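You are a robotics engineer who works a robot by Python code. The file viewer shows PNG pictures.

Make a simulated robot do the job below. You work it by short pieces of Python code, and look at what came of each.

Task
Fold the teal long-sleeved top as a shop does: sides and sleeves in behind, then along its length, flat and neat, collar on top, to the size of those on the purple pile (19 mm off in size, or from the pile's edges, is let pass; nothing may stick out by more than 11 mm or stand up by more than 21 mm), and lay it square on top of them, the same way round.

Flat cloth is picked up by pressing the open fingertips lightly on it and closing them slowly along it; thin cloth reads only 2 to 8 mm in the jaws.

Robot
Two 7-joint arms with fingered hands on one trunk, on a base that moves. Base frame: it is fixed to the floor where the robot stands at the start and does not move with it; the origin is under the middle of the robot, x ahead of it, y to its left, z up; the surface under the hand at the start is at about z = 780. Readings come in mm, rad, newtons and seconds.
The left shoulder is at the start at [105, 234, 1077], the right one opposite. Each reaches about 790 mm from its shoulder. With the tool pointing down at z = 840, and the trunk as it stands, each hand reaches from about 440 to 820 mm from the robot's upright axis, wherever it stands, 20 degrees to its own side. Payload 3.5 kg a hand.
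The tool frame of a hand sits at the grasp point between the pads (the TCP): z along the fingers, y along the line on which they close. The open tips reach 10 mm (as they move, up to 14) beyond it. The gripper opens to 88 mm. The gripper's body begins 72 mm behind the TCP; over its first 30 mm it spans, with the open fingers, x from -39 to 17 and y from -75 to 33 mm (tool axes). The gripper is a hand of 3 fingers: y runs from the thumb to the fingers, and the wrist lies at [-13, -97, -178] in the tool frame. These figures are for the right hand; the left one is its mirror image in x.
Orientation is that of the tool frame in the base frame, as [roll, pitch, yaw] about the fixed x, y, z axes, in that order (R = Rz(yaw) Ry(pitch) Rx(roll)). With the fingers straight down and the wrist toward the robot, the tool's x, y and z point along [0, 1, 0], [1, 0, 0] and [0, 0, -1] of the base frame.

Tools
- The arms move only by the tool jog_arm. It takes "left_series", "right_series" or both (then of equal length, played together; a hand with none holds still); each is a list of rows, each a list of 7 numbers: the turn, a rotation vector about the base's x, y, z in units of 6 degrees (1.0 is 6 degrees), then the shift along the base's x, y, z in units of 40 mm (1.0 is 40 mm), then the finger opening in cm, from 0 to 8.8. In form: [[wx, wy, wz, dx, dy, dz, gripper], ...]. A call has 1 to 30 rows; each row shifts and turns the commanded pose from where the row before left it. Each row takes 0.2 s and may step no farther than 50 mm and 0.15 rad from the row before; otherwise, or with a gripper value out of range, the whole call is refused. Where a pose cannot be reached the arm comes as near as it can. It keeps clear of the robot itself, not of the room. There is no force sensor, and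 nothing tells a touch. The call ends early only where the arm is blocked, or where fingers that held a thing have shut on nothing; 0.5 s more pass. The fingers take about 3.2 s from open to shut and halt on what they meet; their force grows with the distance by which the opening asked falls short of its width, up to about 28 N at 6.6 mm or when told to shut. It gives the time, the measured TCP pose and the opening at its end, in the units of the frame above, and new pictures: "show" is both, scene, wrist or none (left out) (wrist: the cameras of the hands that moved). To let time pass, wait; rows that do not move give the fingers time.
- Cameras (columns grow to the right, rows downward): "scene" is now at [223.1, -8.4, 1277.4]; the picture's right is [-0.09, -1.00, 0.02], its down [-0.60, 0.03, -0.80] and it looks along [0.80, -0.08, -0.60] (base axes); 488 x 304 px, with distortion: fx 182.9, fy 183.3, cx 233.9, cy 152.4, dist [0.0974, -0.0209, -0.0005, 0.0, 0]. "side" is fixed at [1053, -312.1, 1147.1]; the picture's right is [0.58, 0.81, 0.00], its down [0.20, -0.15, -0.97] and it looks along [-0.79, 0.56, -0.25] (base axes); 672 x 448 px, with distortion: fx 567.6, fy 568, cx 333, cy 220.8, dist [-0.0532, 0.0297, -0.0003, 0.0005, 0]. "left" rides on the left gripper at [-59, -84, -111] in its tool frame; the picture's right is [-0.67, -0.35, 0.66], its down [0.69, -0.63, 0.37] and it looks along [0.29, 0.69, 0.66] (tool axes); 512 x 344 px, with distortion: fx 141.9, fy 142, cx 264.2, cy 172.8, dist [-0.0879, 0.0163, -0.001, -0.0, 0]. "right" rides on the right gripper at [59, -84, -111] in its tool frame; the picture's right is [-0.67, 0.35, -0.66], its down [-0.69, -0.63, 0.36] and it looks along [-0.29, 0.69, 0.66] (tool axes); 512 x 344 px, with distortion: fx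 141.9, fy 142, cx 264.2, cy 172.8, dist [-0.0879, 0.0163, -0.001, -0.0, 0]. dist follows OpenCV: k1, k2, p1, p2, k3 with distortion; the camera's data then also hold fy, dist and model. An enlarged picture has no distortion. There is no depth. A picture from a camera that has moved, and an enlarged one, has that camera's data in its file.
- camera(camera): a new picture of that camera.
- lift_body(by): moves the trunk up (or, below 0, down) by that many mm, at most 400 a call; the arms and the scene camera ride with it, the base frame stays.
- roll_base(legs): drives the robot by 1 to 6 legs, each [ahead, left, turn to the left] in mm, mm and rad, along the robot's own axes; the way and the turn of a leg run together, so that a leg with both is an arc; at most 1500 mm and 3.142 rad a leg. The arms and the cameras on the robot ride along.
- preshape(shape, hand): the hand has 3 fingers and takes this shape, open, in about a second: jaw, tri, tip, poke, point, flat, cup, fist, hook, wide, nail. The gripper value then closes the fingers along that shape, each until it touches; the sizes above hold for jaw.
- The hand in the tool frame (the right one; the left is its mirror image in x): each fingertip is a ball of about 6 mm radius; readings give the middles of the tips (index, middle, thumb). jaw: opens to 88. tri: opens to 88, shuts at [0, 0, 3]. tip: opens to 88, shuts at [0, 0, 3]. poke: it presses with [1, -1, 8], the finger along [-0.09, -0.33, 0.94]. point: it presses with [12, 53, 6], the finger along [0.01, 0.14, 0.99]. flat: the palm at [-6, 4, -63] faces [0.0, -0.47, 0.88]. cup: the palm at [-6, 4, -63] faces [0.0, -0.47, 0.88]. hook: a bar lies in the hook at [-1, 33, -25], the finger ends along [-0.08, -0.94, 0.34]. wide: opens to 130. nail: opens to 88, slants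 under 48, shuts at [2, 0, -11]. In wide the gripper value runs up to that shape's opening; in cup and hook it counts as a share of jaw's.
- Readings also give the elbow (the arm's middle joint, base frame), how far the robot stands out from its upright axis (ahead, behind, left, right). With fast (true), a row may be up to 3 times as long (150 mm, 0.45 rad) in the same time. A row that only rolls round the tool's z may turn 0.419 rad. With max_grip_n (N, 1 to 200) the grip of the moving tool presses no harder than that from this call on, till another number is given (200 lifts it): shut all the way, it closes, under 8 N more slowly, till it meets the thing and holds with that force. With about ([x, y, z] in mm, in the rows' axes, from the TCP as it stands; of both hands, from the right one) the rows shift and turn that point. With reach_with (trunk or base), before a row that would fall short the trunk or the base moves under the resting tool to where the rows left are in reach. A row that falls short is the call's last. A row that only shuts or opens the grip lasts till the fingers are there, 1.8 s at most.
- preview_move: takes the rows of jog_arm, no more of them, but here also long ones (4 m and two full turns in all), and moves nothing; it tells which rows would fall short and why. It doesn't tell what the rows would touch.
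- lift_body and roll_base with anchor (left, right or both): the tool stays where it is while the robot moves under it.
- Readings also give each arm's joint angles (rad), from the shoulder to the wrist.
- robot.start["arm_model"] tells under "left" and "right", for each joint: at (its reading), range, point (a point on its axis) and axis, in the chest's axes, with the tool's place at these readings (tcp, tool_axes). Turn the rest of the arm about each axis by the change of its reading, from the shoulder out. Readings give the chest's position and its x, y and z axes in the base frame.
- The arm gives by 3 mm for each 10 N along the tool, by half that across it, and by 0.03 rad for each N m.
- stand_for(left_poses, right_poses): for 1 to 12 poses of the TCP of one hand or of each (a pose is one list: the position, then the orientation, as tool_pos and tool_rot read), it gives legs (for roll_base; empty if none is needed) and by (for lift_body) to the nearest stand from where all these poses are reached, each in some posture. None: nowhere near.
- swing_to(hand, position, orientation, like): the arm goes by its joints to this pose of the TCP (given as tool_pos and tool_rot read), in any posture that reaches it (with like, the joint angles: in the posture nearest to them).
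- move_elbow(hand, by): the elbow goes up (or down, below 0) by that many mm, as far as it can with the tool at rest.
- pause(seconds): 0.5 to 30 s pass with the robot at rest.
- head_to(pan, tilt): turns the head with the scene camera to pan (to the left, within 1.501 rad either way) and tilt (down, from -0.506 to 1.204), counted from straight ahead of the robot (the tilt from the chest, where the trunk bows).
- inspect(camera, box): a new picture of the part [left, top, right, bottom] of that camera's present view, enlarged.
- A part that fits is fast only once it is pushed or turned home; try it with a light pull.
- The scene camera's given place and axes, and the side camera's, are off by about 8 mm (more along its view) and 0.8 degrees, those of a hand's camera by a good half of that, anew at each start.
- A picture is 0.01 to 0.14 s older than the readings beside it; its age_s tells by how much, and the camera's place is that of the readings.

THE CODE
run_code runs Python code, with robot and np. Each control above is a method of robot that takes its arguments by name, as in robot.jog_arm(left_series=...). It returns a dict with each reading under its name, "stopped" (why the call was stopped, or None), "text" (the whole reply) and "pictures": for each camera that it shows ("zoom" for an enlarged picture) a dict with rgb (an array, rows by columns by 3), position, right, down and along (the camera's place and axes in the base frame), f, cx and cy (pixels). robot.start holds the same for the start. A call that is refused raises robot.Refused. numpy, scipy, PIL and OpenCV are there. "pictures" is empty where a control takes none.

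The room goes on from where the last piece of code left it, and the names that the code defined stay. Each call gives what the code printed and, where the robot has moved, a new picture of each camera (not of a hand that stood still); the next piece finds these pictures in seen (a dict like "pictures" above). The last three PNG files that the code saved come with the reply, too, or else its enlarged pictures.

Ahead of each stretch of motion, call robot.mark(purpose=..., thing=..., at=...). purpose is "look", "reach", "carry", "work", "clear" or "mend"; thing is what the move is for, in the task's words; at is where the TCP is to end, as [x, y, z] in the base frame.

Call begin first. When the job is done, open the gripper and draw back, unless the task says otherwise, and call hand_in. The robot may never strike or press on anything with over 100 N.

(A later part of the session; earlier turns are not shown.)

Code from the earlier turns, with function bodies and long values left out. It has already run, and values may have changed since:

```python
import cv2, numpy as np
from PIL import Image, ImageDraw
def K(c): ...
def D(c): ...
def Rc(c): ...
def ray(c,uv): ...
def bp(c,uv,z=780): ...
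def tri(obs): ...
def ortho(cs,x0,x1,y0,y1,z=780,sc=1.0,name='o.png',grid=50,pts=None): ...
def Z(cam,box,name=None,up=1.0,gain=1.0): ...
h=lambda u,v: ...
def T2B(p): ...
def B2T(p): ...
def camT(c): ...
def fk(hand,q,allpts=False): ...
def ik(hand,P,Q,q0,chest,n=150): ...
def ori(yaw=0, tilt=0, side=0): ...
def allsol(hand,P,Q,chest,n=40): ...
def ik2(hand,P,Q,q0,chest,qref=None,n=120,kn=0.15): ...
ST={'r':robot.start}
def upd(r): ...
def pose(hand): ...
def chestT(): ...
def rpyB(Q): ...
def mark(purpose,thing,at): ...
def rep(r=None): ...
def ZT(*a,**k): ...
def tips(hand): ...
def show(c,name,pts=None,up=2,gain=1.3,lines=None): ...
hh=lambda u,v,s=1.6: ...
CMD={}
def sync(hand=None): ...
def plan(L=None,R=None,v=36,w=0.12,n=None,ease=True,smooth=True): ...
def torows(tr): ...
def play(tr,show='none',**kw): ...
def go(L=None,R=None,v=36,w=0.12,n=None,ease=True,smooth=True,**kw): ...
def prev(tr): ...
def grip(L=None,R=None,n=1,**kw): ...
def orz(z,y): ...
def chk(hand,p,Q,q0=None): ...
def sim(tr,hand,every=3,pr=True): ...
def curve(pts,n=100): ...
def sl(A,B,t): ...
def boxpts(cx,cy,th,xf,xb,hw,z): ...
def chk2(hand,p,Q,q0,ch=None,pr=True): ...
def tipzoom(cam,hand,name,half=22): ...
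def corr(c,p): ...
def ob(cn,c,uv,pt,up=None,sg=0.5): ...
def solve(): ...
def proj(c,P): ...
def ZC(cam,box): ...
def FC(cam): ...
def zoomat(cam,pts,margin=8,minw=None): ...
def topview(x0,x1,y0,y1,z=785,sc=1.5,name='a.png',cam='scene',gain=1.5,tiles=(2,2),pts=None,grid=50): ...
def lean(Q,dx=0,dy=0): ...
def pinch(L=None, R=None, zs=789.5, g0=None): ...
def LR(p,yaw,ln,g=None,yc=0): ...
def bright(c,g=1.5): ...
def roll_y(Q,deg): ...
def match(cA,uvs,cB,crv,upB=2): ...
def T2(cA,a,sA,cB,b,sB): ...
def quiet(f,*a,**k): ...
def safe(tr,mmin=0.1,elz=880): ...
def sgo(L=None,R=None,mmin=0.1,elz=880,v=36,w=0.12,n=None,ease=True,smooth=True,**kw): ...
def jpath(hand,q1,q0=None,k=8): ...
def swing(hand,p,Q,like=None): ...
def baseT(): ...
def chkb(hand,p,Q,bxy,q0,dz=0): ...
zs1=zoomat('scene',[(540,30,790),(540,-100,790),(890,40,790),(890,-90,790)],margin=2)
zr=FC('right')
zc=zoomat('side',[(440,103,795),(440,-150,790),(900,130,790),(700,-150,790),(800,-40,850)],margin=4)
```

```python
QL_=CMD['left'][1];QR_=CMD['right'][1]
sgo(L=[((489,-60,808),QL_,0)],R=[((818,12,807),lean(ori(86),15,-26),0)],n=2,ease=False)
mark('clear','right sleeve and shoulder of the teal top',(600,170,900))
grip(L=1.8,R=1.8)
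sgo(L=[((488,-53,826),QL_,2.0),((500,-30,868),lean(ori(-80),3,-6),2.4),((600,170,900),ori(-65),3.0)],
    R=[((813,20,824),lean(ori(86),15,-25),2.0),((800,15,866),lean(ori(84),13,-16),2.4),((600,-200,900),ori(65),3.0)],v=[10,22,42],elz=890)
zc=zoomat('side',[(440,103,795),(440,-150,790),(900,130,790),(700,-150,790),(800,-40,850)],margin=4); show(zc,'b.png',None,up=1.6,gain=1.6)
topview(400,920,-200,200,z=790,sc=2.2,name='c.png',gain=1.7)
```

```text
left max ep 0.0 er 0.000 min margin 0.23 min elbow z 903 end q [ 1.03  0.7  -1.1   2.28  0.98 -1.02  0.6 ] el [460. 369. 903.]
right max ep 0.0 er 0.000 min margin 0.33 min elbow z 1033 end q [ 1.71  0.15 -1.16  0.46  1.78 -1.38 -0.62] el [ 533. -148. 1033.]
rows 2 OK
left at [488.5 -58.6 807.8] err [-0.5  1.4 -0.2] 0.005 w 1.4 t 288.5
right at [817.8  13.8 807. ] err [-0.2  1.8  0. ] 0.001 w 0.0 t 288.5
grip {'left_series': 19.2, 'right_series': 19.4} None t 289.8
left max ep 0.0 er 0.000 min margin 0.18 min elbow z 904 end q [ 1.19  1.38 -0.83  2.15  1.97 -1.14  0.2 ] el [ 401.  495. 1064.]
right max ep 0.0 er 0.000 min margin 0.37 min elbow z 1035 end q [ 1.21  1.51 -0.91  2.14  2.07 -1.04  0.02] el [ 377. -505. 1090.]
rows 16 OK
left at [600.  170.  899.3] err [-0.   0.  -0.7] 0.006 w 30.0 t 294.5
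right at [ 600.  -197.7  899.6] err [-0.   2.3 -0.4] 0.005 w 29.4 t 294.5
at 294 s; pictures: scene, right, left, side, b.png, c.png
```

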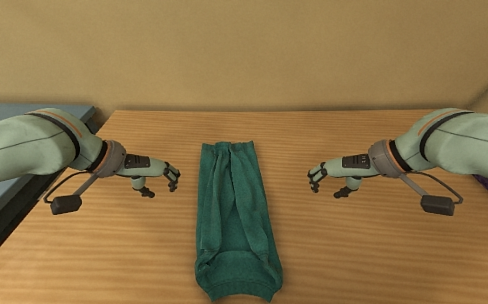

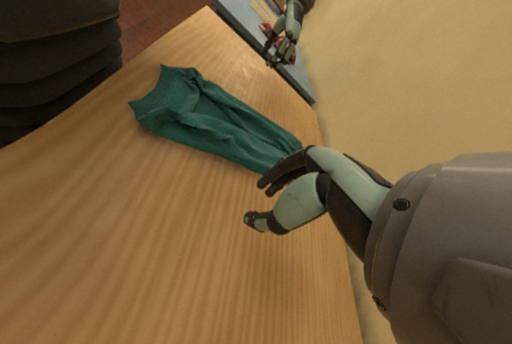

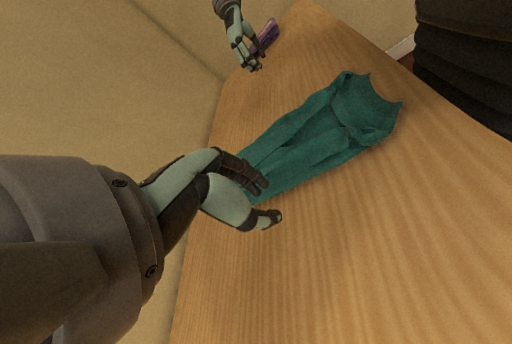

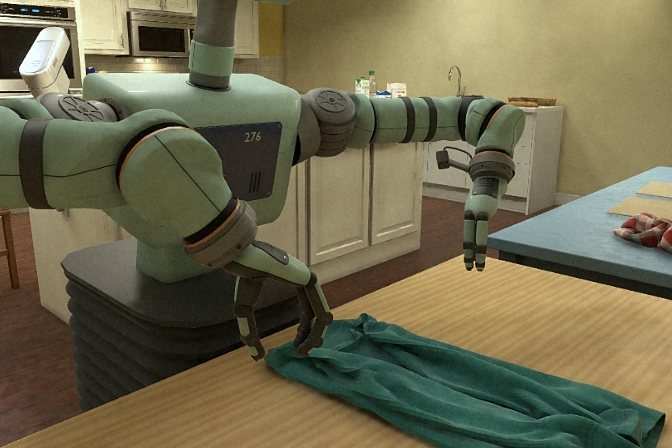

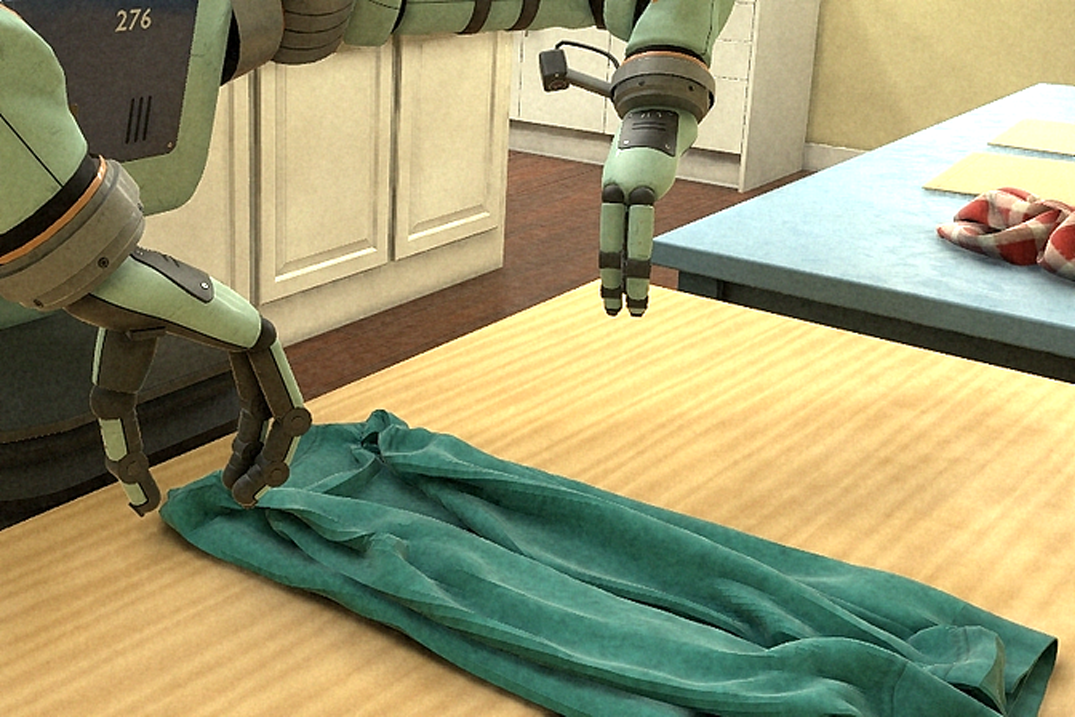

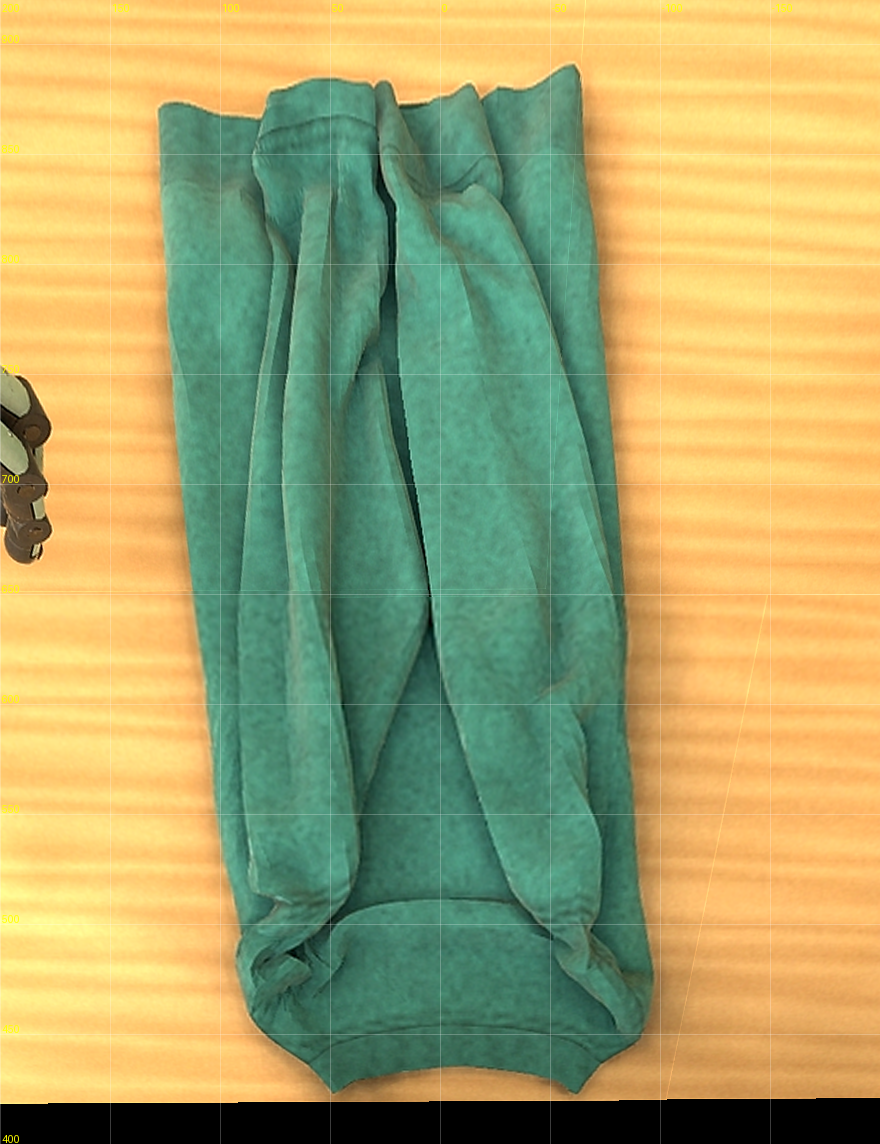

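```python
from scipy import ndimage as ndi
def tilesof(cam,x0,x1,y0,y1,z,nx,ny):
    cs=[]
    for i in range(nx):
        for j in range(ny):
            xa,xb=x0+(x1-x0)*i/nx,x0+(x1-x0)*(i+1)/nx;ya,yb=y0+(y1-y0)*j/ny,y0+(y1-y0)*(j+1)/ny
            try: cs.append(zoomat(cam,[[a,b,zz] for a in (xa,xb) for b in (ya,yb) for zz in z],1))
            except Exception as e: print('tile',cam,e)
    return cs
def orth(cs,X,Y,z,off=(0,0)):
    out=np.full(X.shape,np.nan,np.float32);best=np.full(X.shape,-1.0)
    Z=np.broadcast_to(z,X.shape)
    for c in cs:
        uv=proj(c,np.c_[X.ravel()+off[0],Y.ravel()+off[1],Z.ravel()]).astype(np.float32)
        u=uv[:,0].reshape(X.shape);v=uv[:,1].reshape(X.shape)
        if 'g' not in c: c['g']=np.log(c['rgb'][...,1].astype(np.float32)+c['rgb'][...,2]*0.7+8).astype(np.float32)
        im=cv2.remap(c['g'],u,v,cv2.INTER_LINEAR)
        h_,w_=c['g'].shape
        d=np.minimum(np.minimum(u,w_-1-u),np.minimum(v,h_-1-v))
        m=(d>=0)&(d>best);out[m]=im[m];best[m]=d[m]
    return out
def bandp(a,s1=1.0,s2=4.0):
    m=np.isfinite(a).astype(np.float32);a0=np.nan_to_num(a)
    g=lambda s:cv2.GaussianBlur(a0,(0,0),s)/np.maximum(cv2.GaussianBlur(m,(0,0),s),1e-3)
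    return np.clip((g(s1)-g(s2))*m,-0.05,0.05)
def ncc(a,b,s=5):
    G=lambda x:cv2.GaussianBlur(x,(0,0),s)
    return G(a*b)/np.sqrt(G(a*a)*G(b*b)+1e-10)
def grid(x0,x1,y0,y1,sc=1):
    return np.meshgrid(x1-(np.arange(int((x1-x0)*sc))+.5)/sc,y1-(np.arange(int((y1-y0)*sc))+.5)/sc,indexing='ij')
bx=(420,890,-105,135)
TS={c:tilesof(c,*bx,(785,815),n,1) for c,n in (('scene',3),('side',3),('left',3),('right',3))}
X,Y=grid(*bx)
ims=[orth(TS[c],X,Y,800) for c in TS]
im=np.hstack([np.nan_to_num(bandp(a))*2000+128 for a in ims]).clip(0,255).astype(np.uint8)
Image.fromarray(im).resize((im.shape[1]*3//2,im.shape[0]*3//2)).save('a.png')
im=np.hstack([np.nan_to_num(np.exp(a))*1.2 for a in ims]).clip(0,255).astype(np.uint8)
Image.fromarray(im).resize((im.shape[1]*3//2,im.shape[0]*3//2)).save('b.png')
```

```text
at 294 s; pictures: a.png, b.png
```

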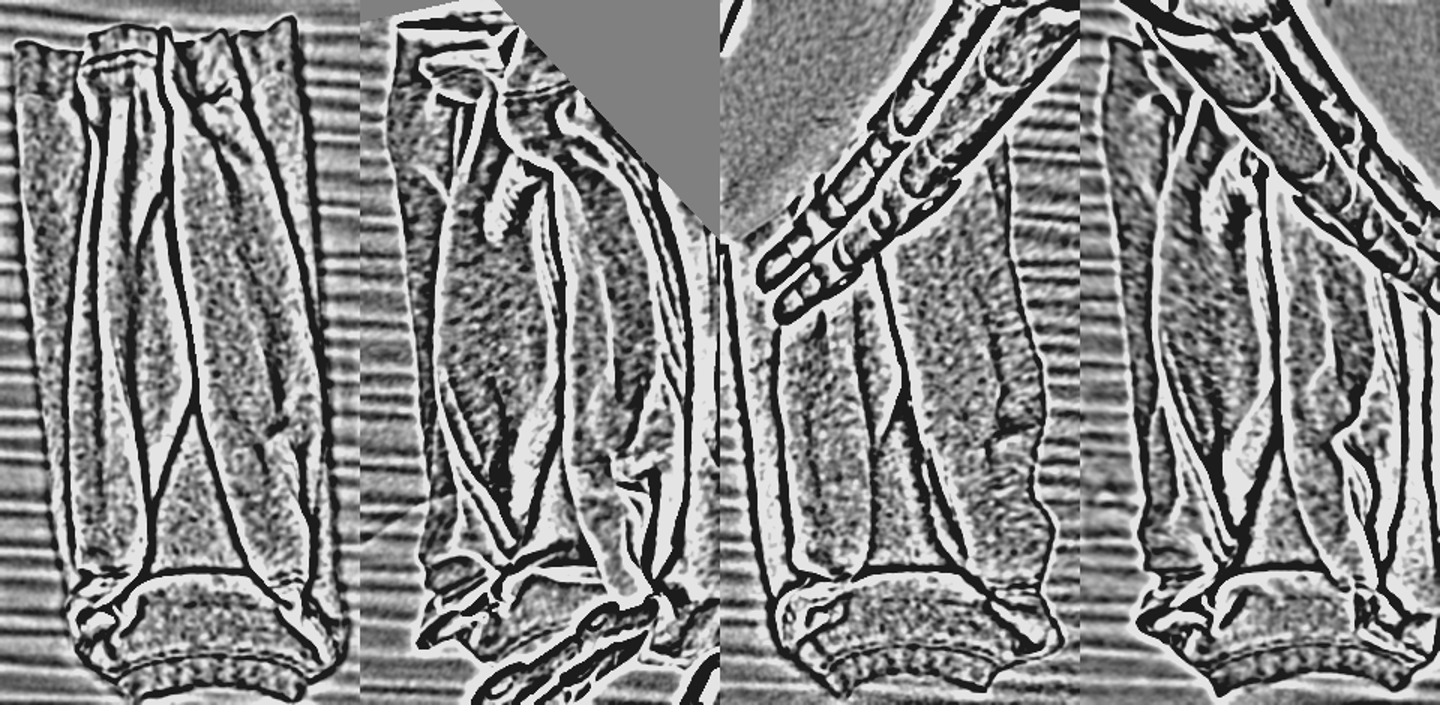

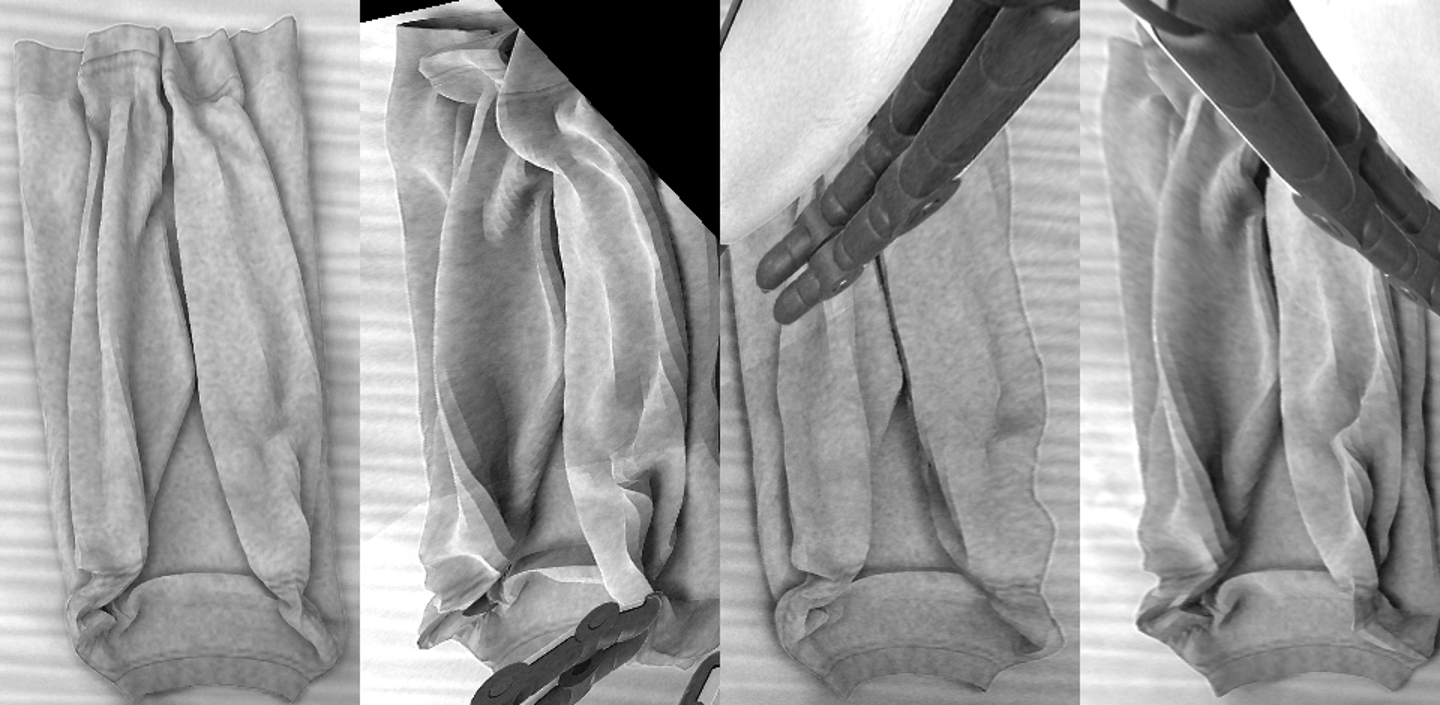

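```python
def sweep(TS,bx,zs,pairs,offs=None,s=4.5):
    X,Y=grid(*bx);V={}
    cams=set(sum(pairs,()));offs=offs or {}
    B={c:[np.clip(bandp(orth(TS[c],X,Y,z,offs.get(c,(0,0))),1.0,3.0),-0.02,0.02) for z in zs] for c in cams}
    for a,b in pairs: V[(a,b)]=np.array([ncc(B[a][i],B[b][i],s) for i in range(len(zs))])
    return V
def findoff(TS,a,b,bx,zs,axis=0,rng=range(-5,6)):
    X,Y=grid(*bx);A=[np.clip(bandp(orth(TS[a],X,Y,z),1.0,3.0),-0.02,0.02) for z in zs];Bq=[np.clip(bandp(orth(TS[b],X,Y,z),1.0,3.0),-0.02,0.02) for z in zs]
    res=[]
    for d in rng:
        v=np.array([ncc(A[i],np.roll(Bq[i],d,axis),6) for i in range(len(zs))]).max(0);res.append(v[10:-10,10:-10].mean())
    print(a,b,dict(zip(rng,np.round(res,3))));return list(rng)[int(np.argmax(res))]
zs=np.arange(778,830,1.0)
offs={}
for c in ('left','right','side'):
    d=findoff(TS,'scene',c,(450,700,-80,90),zs,0); offs[c]=(d,0)
print(offs)
```

```text
scene left {-5: np.float32(0.353), -4: np.float32(0.357), -3: np.float32(0.377), -2: np.float32(0.433), -1: np.float32(0.494), 0: np.float32(0.505), 1: np.float32(0.453), 2: np.float32(0.398), 3: np.float32(0.373), 4: np.float32(0.361), 5: np.float32(0.356)}
scene right {-5: np.float32(0.387), -4: np.float32(0.388), -3: np.float32(0.391), -2: np.float32(0.4), -1: np.float32(0.426), 0: np.float32(0.469), 1: np.float32(0.503), 2: np.float32(0.491), 3: np.float32(0.448), 4: np.float32(0.417), 5: np.float32(0.405)}
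scene side {-5: np.float32(0.396), -4: np.float32(0.406), -3: np.float32(0.416), -2: np.float32(0.423), -1: np.float32(0.418), 0: np.float32(0.409), 1: np.float32(0.395), 2: np.float32(0.386), 3: np.float32(0.382), 4: np.float32(0.383), 5: np.float32(0.383)}
{'left': (0, 0), 'right': (1, 0), 'side': (-2, 0)}
at 294 s; pictures: none, as the robot has not moved
```

```python
def hmap(V,zs,bx,name,lo=780,hi=830,thr=0.4,up=2.4,bg=None,step=20):
    S=np.sort(np.array([np.maximum(v,0)**2 for v in V.values()]),0)
    S=S[-1]+(0.6*S[-2] if len(S)>1 else 0)
    S=ndi.gaussian_filter(S,(0.7,1.5,1.5))
    H=zs[S.argmax(0)].astype(float);C=np.sqrt(S.max(0));H=ndi.median_filter(H,7);H[C<thr]=np.nan
    col=cv2.applyColorMap(np.nan_to_num((H-lo)/(hi-lo)*255).clip(0,255).astype(np.uint8),cv2.COLORMAP_TURBO)[...,::-1].copy();col[~np.isfinite(H)]=60
    if bg is not None: col=(col*(0.55+0.45*np.clip(np.nan_to_num(bandp(bg))*12+0.6,0,1))[...,None]).astype(np.uint8)
    I=Image.fromarray(col).resize((int(col.shape[1]*up),int(col.shape[0]*up)),Image.NEAREST);dr=ImageDraw.Draw(I)
    x0,x1,y0,y1=bx
    for x in range(int(np.ceil(x0/step)*step),int(x1),step):
        dr.text((0,(x1-x)*up-5),str(x),fill=(255,255,255))
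        for y in range(int(np.ceil(y0/step)*step),int(y1),step):
            i,j=int(x1-x),int(y1-y)
            if 0<=i<H.shape[0] and 0<=j<H.shape[1] and np.isfinite(H[i,j]): dr.text((j*up-6,i*up-5),'%d'%(H[i,j]-lo),fill=(255,255,255))
    for y in range(int(np.ceil(y0/step)*step),int(y1),step): dr.text(((y1-y)*up-8,0),str(y),fill=(255,255,0))
    I.save(name);return H
V=sweep(TS,bx,zs,[('scene','left'),('scene','right'),('scene','side')],{'left':(-0.4,0),'right':(1.3,0),'side':(-2,0)})
X,Y=grid(*bx)
H=hmap(V,zs,bx,'a.png',bg=orth(TS['scene'],X,Y,800),thr=0.45)
```

```text
at 294 s; pictures: a.png
```

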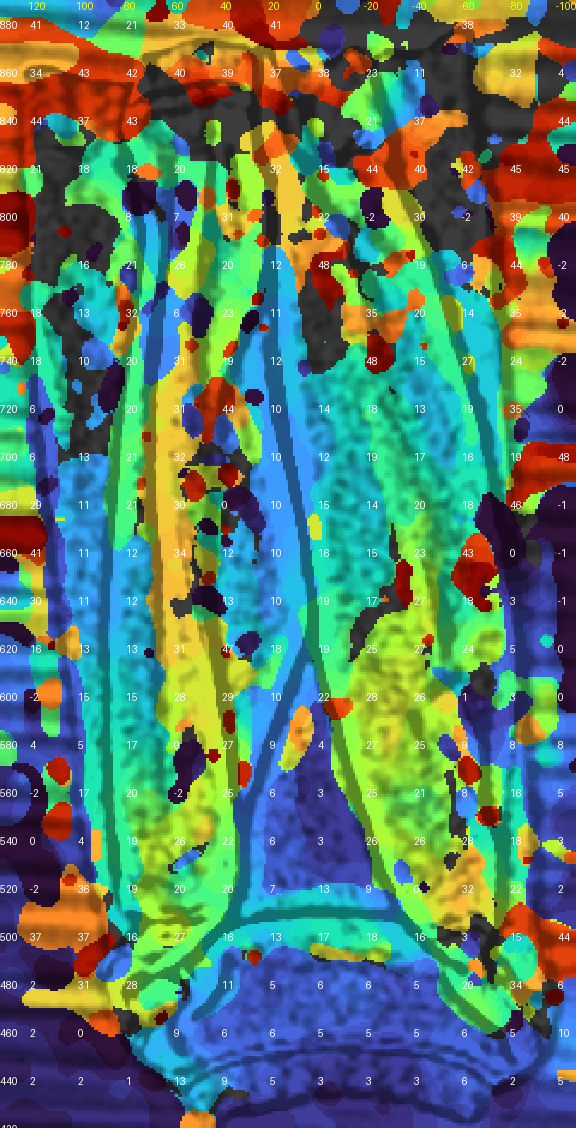

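```python
zl=ZC('left',(230,0,430,130)); show(zl,'a.png',[(382,-961,780),(1093,-961,780),(545,-688,838),(750,-688,838),(750,-888,838),(545,-888,838),(382,-961,0),(382,-1100,0),(382,-1200,0)],up=2,gain=1.7)
c=FC('scene'); show(c,'b.png',[(382,-961,780),(1093,-961,780),(1093,-961,1000),(1093,-1100,1000),(1093,-1200,1000),(1093,-1300,1000)],up=2,gain=1.4)
```

```text
at 294 s; pictures: a.png, b.png
```

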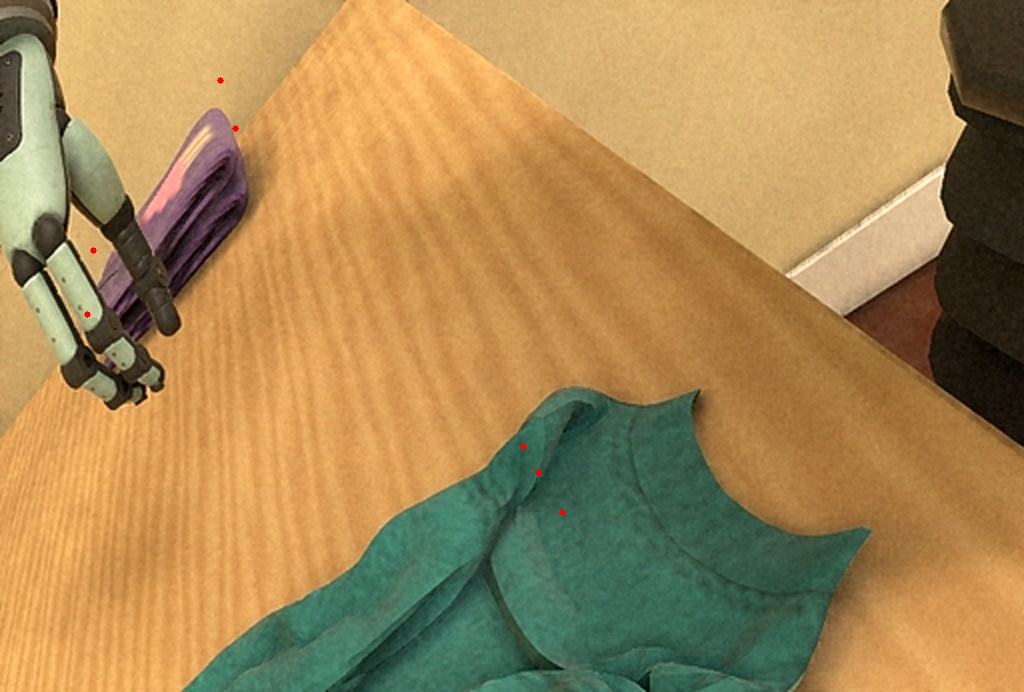

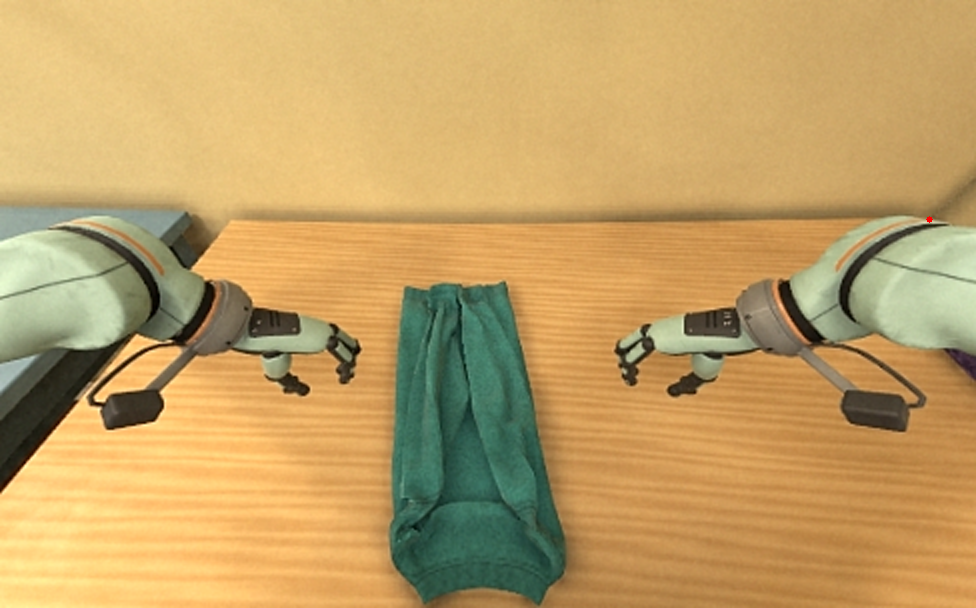

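```python
print(bp(zl,np.array([h(845,316),h(938,259)]),0).round())
print(bp(zl,np.array([h(345,3),h(270,97),h(50,378),h(0,437)]),780).round())
print(bp(zl,np.array([h(410,3),h(785,275),h(1020,445)]),780).round())
print(ST['r']['stands out'])
zc=FC('side')
zl2=ZC('left',(235,10,295,80)); show(zl2,'a.png',None,up=2,gain=2.2)
```

```text
[[ -30. -998.    0.]
 [-129. -994.    0.]]
[[ 413. -949.  780.]
 [ 511. -947.  780.]
 [ 908. -919.  780.]
 [1035. -931.  780.]]
[[ 384. -751.  780.]
 [ 383.  -96.  780.]
 [ 383.   32.  780.]]
[500.0, 250.0, 560.0, 570.0]
at 294 s; pictures: a.png
```

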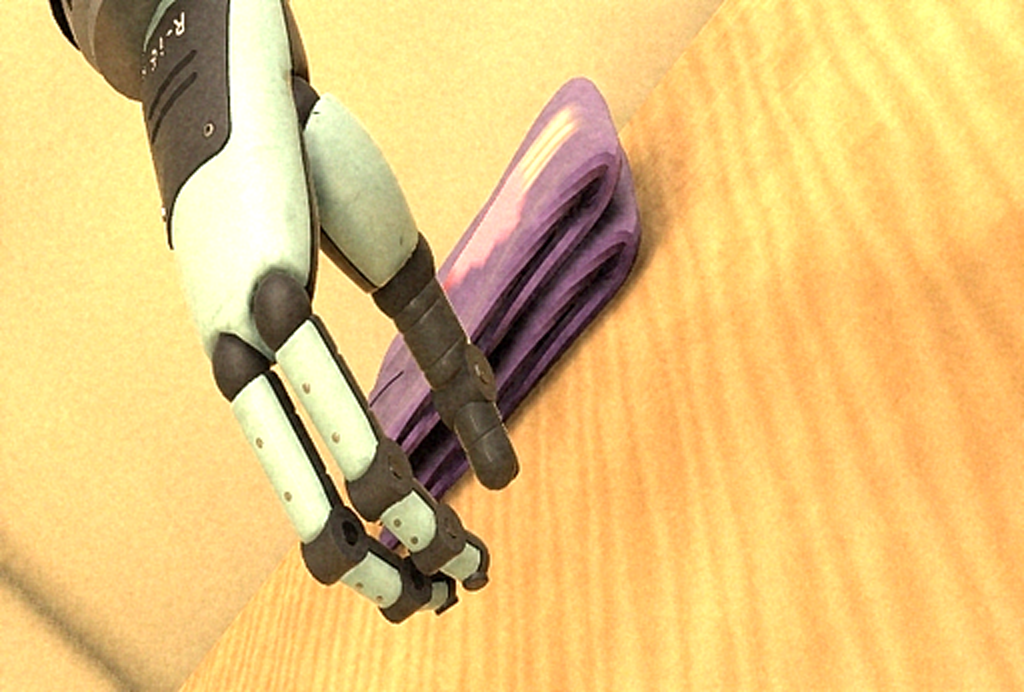

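```python
mark('work','ridge in the left sleeve of the teal top',(792,56,811))
W=[];Vv=[]
for k,(x,y,dx) in enumerate(((638,76,0),(716,78,8),(790,72,18))):
    Q=lean(ori(-90),dx,40)
    W+=[((x-2,y+(6 if k==0 else 2),838),Q,1.2),((x,y-15,811),Q,1.2),((x+6,y-12,836),Q,1.2)];Vv+=[30 if k==0 else 28,11,16]
W=[((625,110,875),lean(ori(-84),0,26),1.2)]+W;Vv=[32]+Vv
tr=plan(L=W,v=Vv,w=0.13)
ok=safe(tr,0.1,890)
print(tr['left'][0].round())
```

```text
left max ep 0.0 er 0.000 min margin 0.38 min elbow z 1031 end q [ 1.68  0.38 -1.22  0.91  1.75 -1.68 -0.38] el [ 545.  221. 1043.]
rows 27 OK
[[600. 170. 900.]
 [602. 164. 900.]
 [607. 153. 898.]
 [613. 140. 892.]
 [619. 126. 885.]
 [624. 112. 877.]
 [630.  98. 861.]
 [636.  84. 841.]
 [637.  75. 829.]
 [637.  67. 818.]
 [638.  62. 812.]
 [639.  62. 819.]
 [644.  64. 836.]
 [668.  70. 837.]
 [704.  78. 838.]
 [714.  79. 837.]
 [715.  72. 826.]
 [715.  65. 814.]
 [717.  63. 815.]
 [721.  65. 835.]
 [741.  69. 837.]
 [777.  73. 838.]
 [788.  73. 837.]
 [789.  66. 826.]
 [789.  59. 814.]
 [791.  57. 813.]
 [794.  59. 827.]
 [796.  60. 836.]]
at 294 s; pictures: scene, side
```

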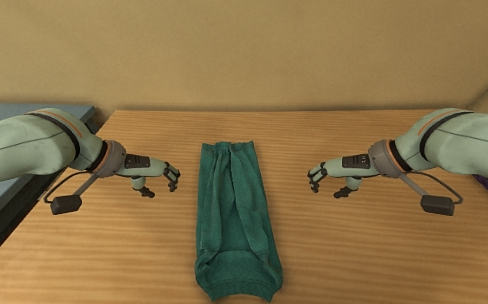

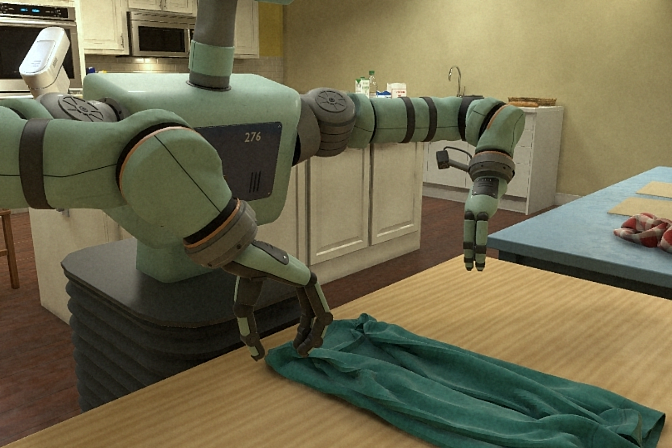

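```python
Q=lean(ori(-90),0,40)
sgo(L=[((625,110,875),lean(ori(-84),0,26),1.2),((640,80,838),Q,1.2),((642,61,810),Q,1.2)],v=[32,26,11],w=0.14)
zA=zoomat('side',[(520,110,790),(520,0,790),(860,130,790),(860,20,790),(700,60,850)],margin=2); show(zA,'a.png',None,up=1.6,gain=1.6)
Q2=lean(ori(-90),8,40)
sgo(L=[((646,63,836),Q,1.2),((718,79,840),Q2,1.2)],v=[16,28])
zB=zoomat('side',[(520,110,790),(520,0,790),(860,130,790),(860,20,790),(700,60,850)],margin=2); show(zB,'b.png',None,up=1.6,gain=1.6)
```

```text
left max ep 0.0 er 0.000 min margin 0.38 min elbow z 1046 end q [ 1.64  0.59 -1.36  1.51  2.04 -1.81  0.26] el [ 542.  282. 1046.]
rows 11 OK
left at [641.5  61.7 809.4] err [-0.5  0.7 -0.6] 0.005 w 10.3 t 297.7
left max ep 0.0 er 0.000 min margin 0.76 min elbow z 1053 end q [ 1.67  0.58 -1.29  1.3   1.97 -1.82 -0.01] el [ 544.  275. 1056.]
rows 6 OK
left at [717.9  80.3 839.9] err [-0.1  1.3 -0.1] 0.003 w 10.3 t 299.5
at 299 s; pictures: scene, left, side, a.png, b.png
```

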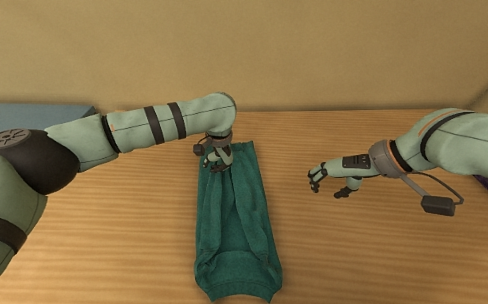

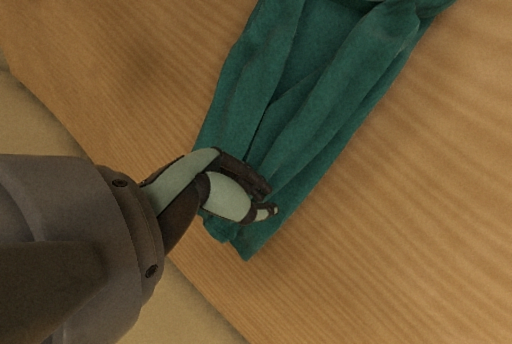

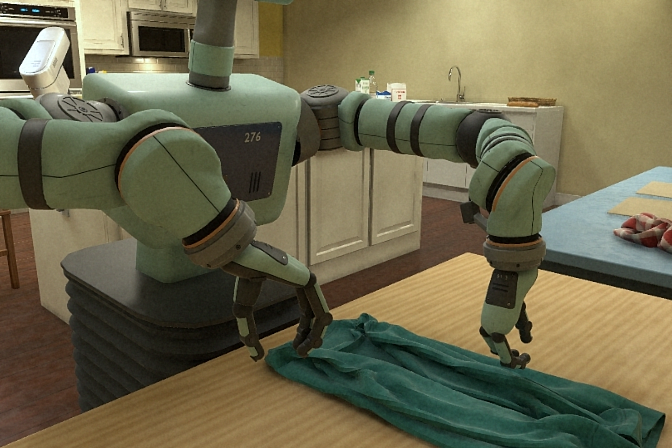

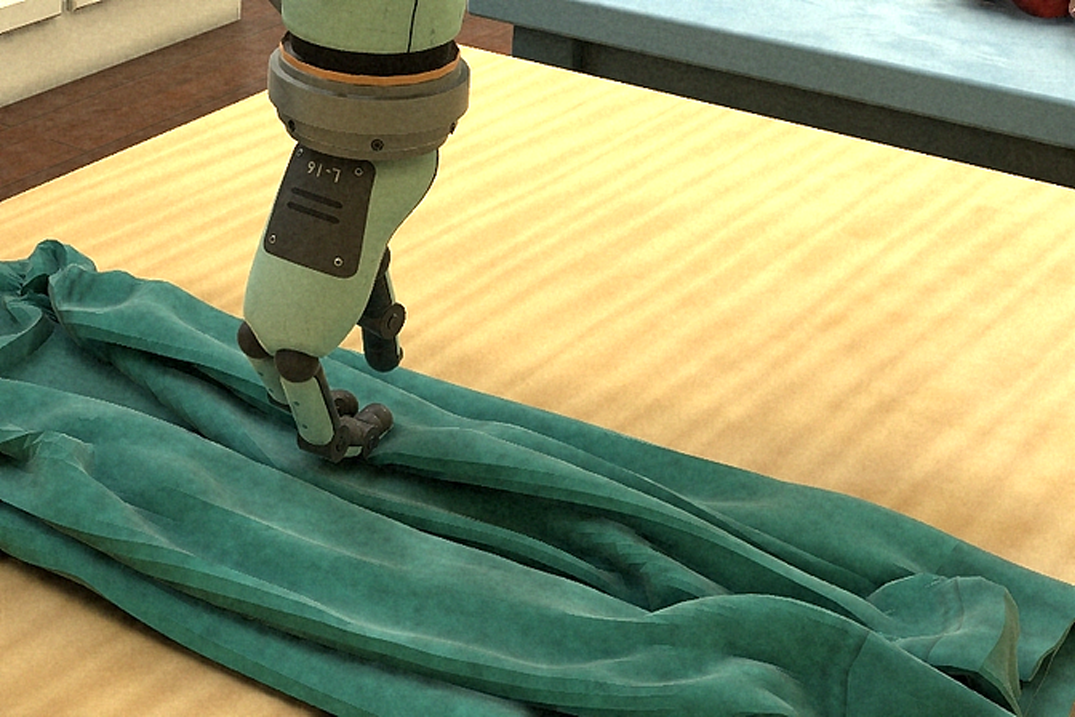

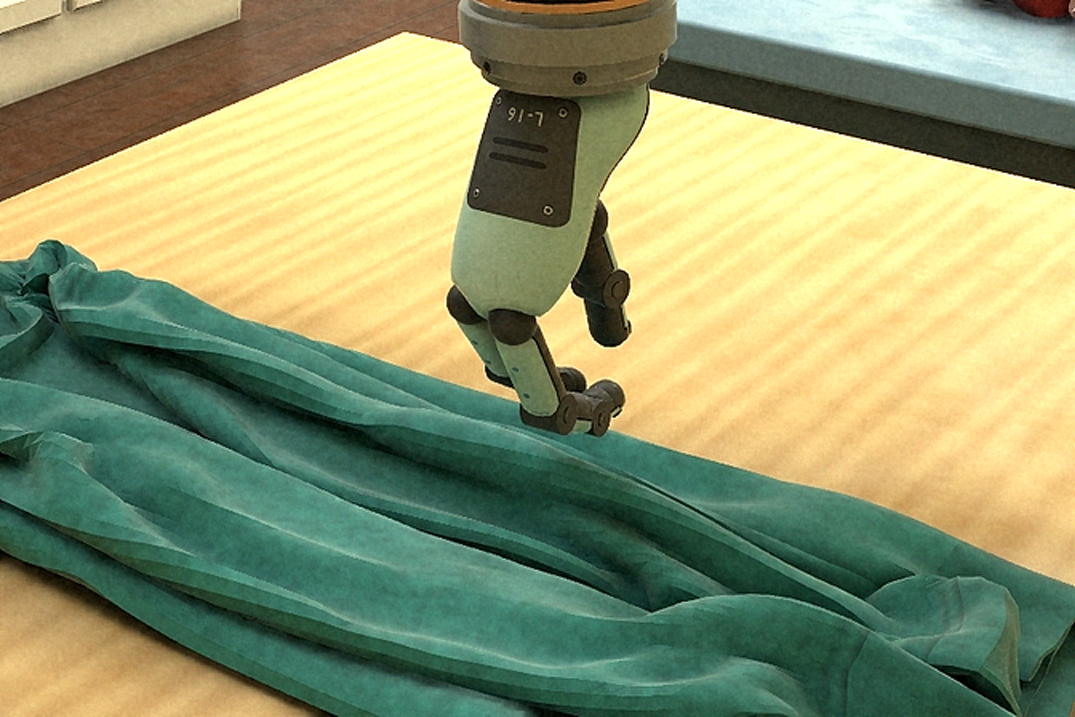

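```python
sgo(L=[((718,72,828),Q2,1.2),((719,57,809),Q2,1.2)],v=11)
Q3=lean(ori(-90),18,40)
sgo(L=[((724,59,836),Q2,1.2),((786,72,840),Q3,1.2),((790,57,811),Q3,1.2)],v=[16,28,11])
sgo(L=[((788,59,838),Q3,1.2),((720,100,880),lean(ori(-75),10,22),2.0),((590,170,890),ori(-55),3.5)],v=[16,36,40],w=0.14)
topview(400,920,-200,200,z=795,sc=2.2,name='c.png',gain=1.7)
zB=zoomat('side',[(520,110,790),(520,0,790),(860,130,790),(860,20,790),(700,60,850)],margin=2); show(zB,'b.png',None,up=1.6,gain=1.6)
```

```text
left max ep 0.0 er 0.000 min margin 0.89 min elbow z 1038 end q [ 1.64  0.48 -1.31  1.22  1.9  -1.76 -0.03] el [ 545.  252. 1038.]
rows 5 OK
left at [718.6  58.3 808.8] err [-0.4  1.3 -0.2] 0.001 w 10.3 t 300.7
left max ep 0.0 er 0.000 min margin 0.78 min elbow z 1032 end q [ 1.64  0.38 -1.25  0.94  1.71 -1.62 -0.37] el [ 544.  222. 1032.]
rows 9 OK
left at [790.1  58.4 810.5] err [ 0.1  1.4 -0.5] 0.007 w 10.3 t 303.1
left max ep 0.0 er 0.000 min margin 0.26 min elbow z 1035 end q [ 1.17  1.43 -0.87  2.26  1.76 -1.08  0.47] el [ 391.  499. 1071.]
rows 11 OK
left at [589.5 171.8 889.7] err [-0.5  1.8 -0.3] 0.005 w 33.2 t 305.8
at 306 s; pictures: scene, left, side, c.png, b.png
```

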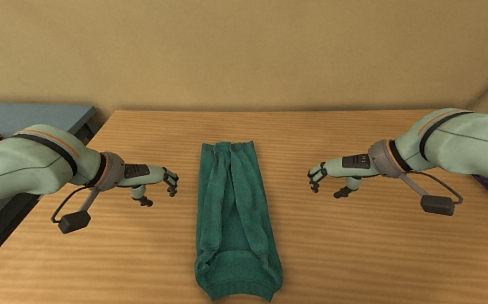

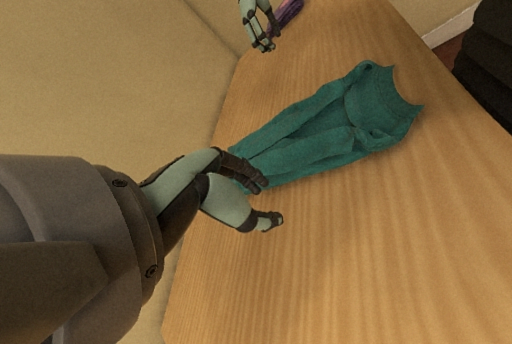

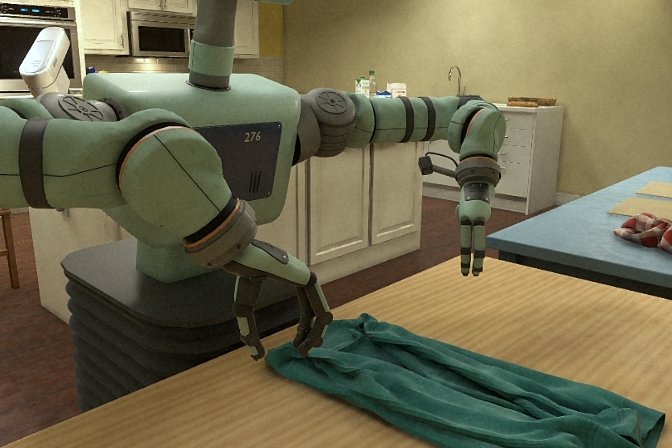

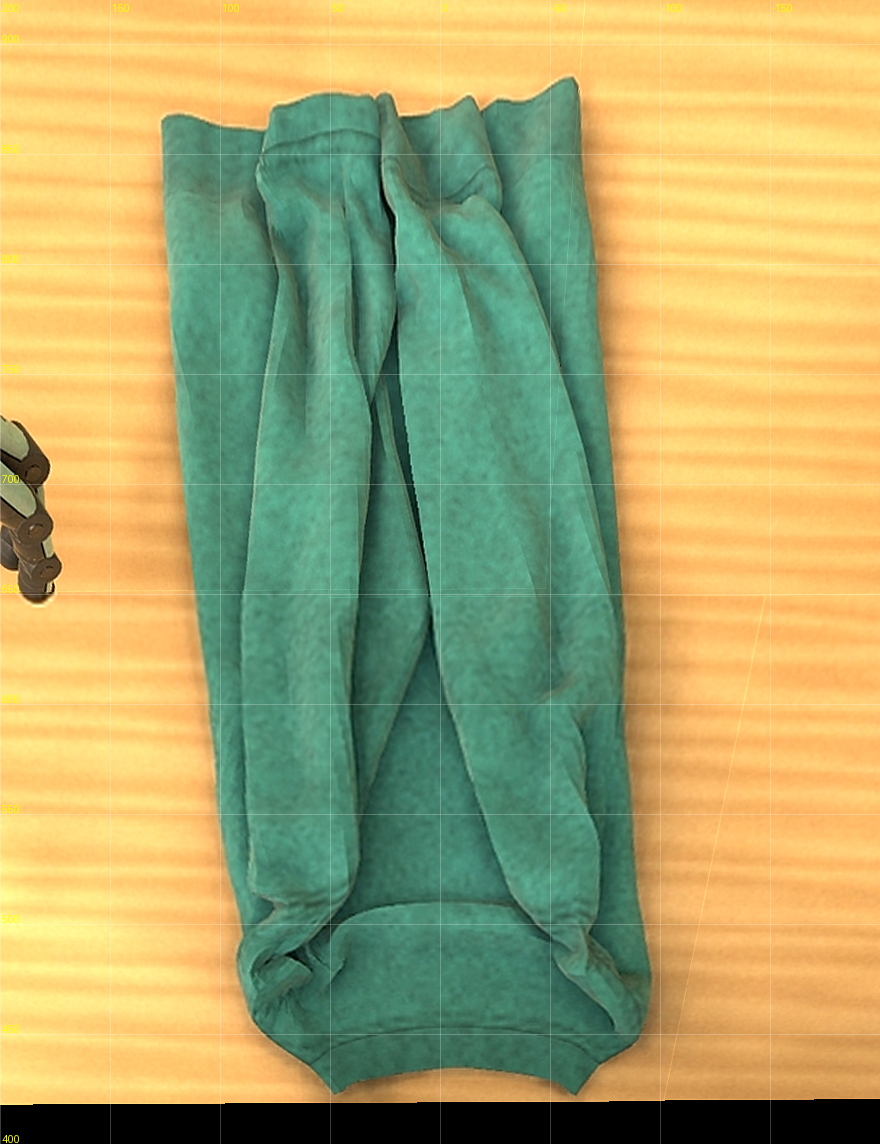

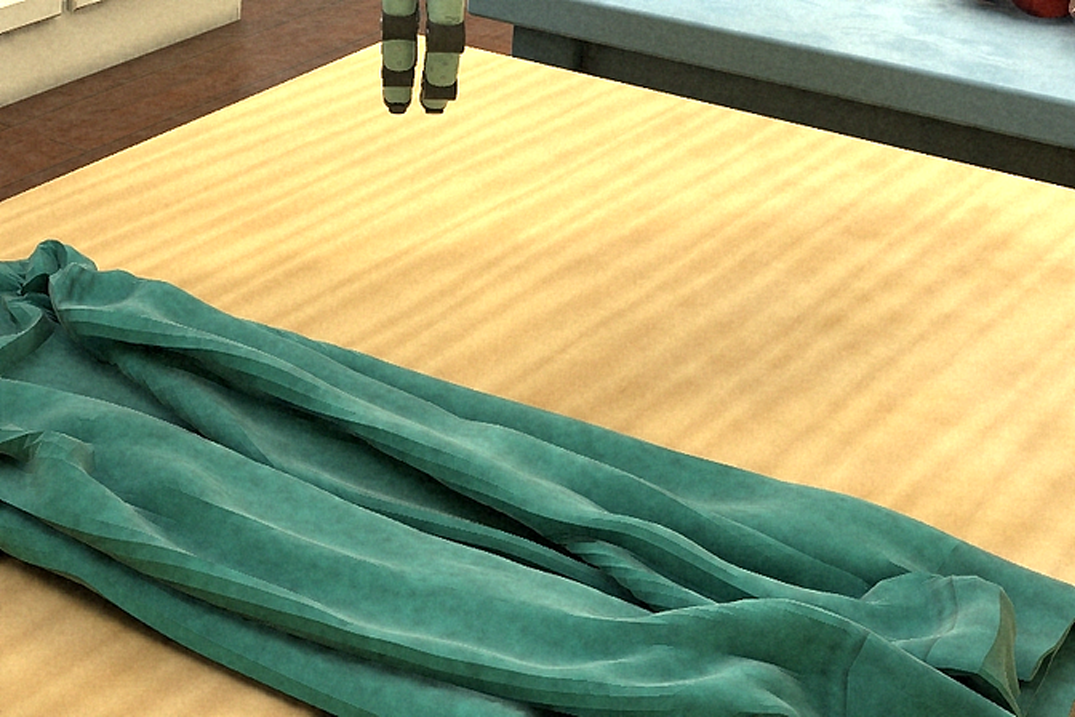

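```python
topview(410,540,-120,120,z=788,sc=4.6,name='a.png',gain=2.0,tiles=(1,2),grid=20)
zl=zoomat('left',[(415,100,780),(530,110,780),(415,0,780),(530,0,815)],margin=2); show(zl,'b.png',None,up=2,gain=2)
zr=zoomat('right',[(415,-110,780),(530,-110,780),(415,0,780),(530,0,815)],margin=2); show(zr,'c.png',None,up=2,gain=1.8)
```

```text
at 306 s; pictures: a.png, b.png, c.png
```

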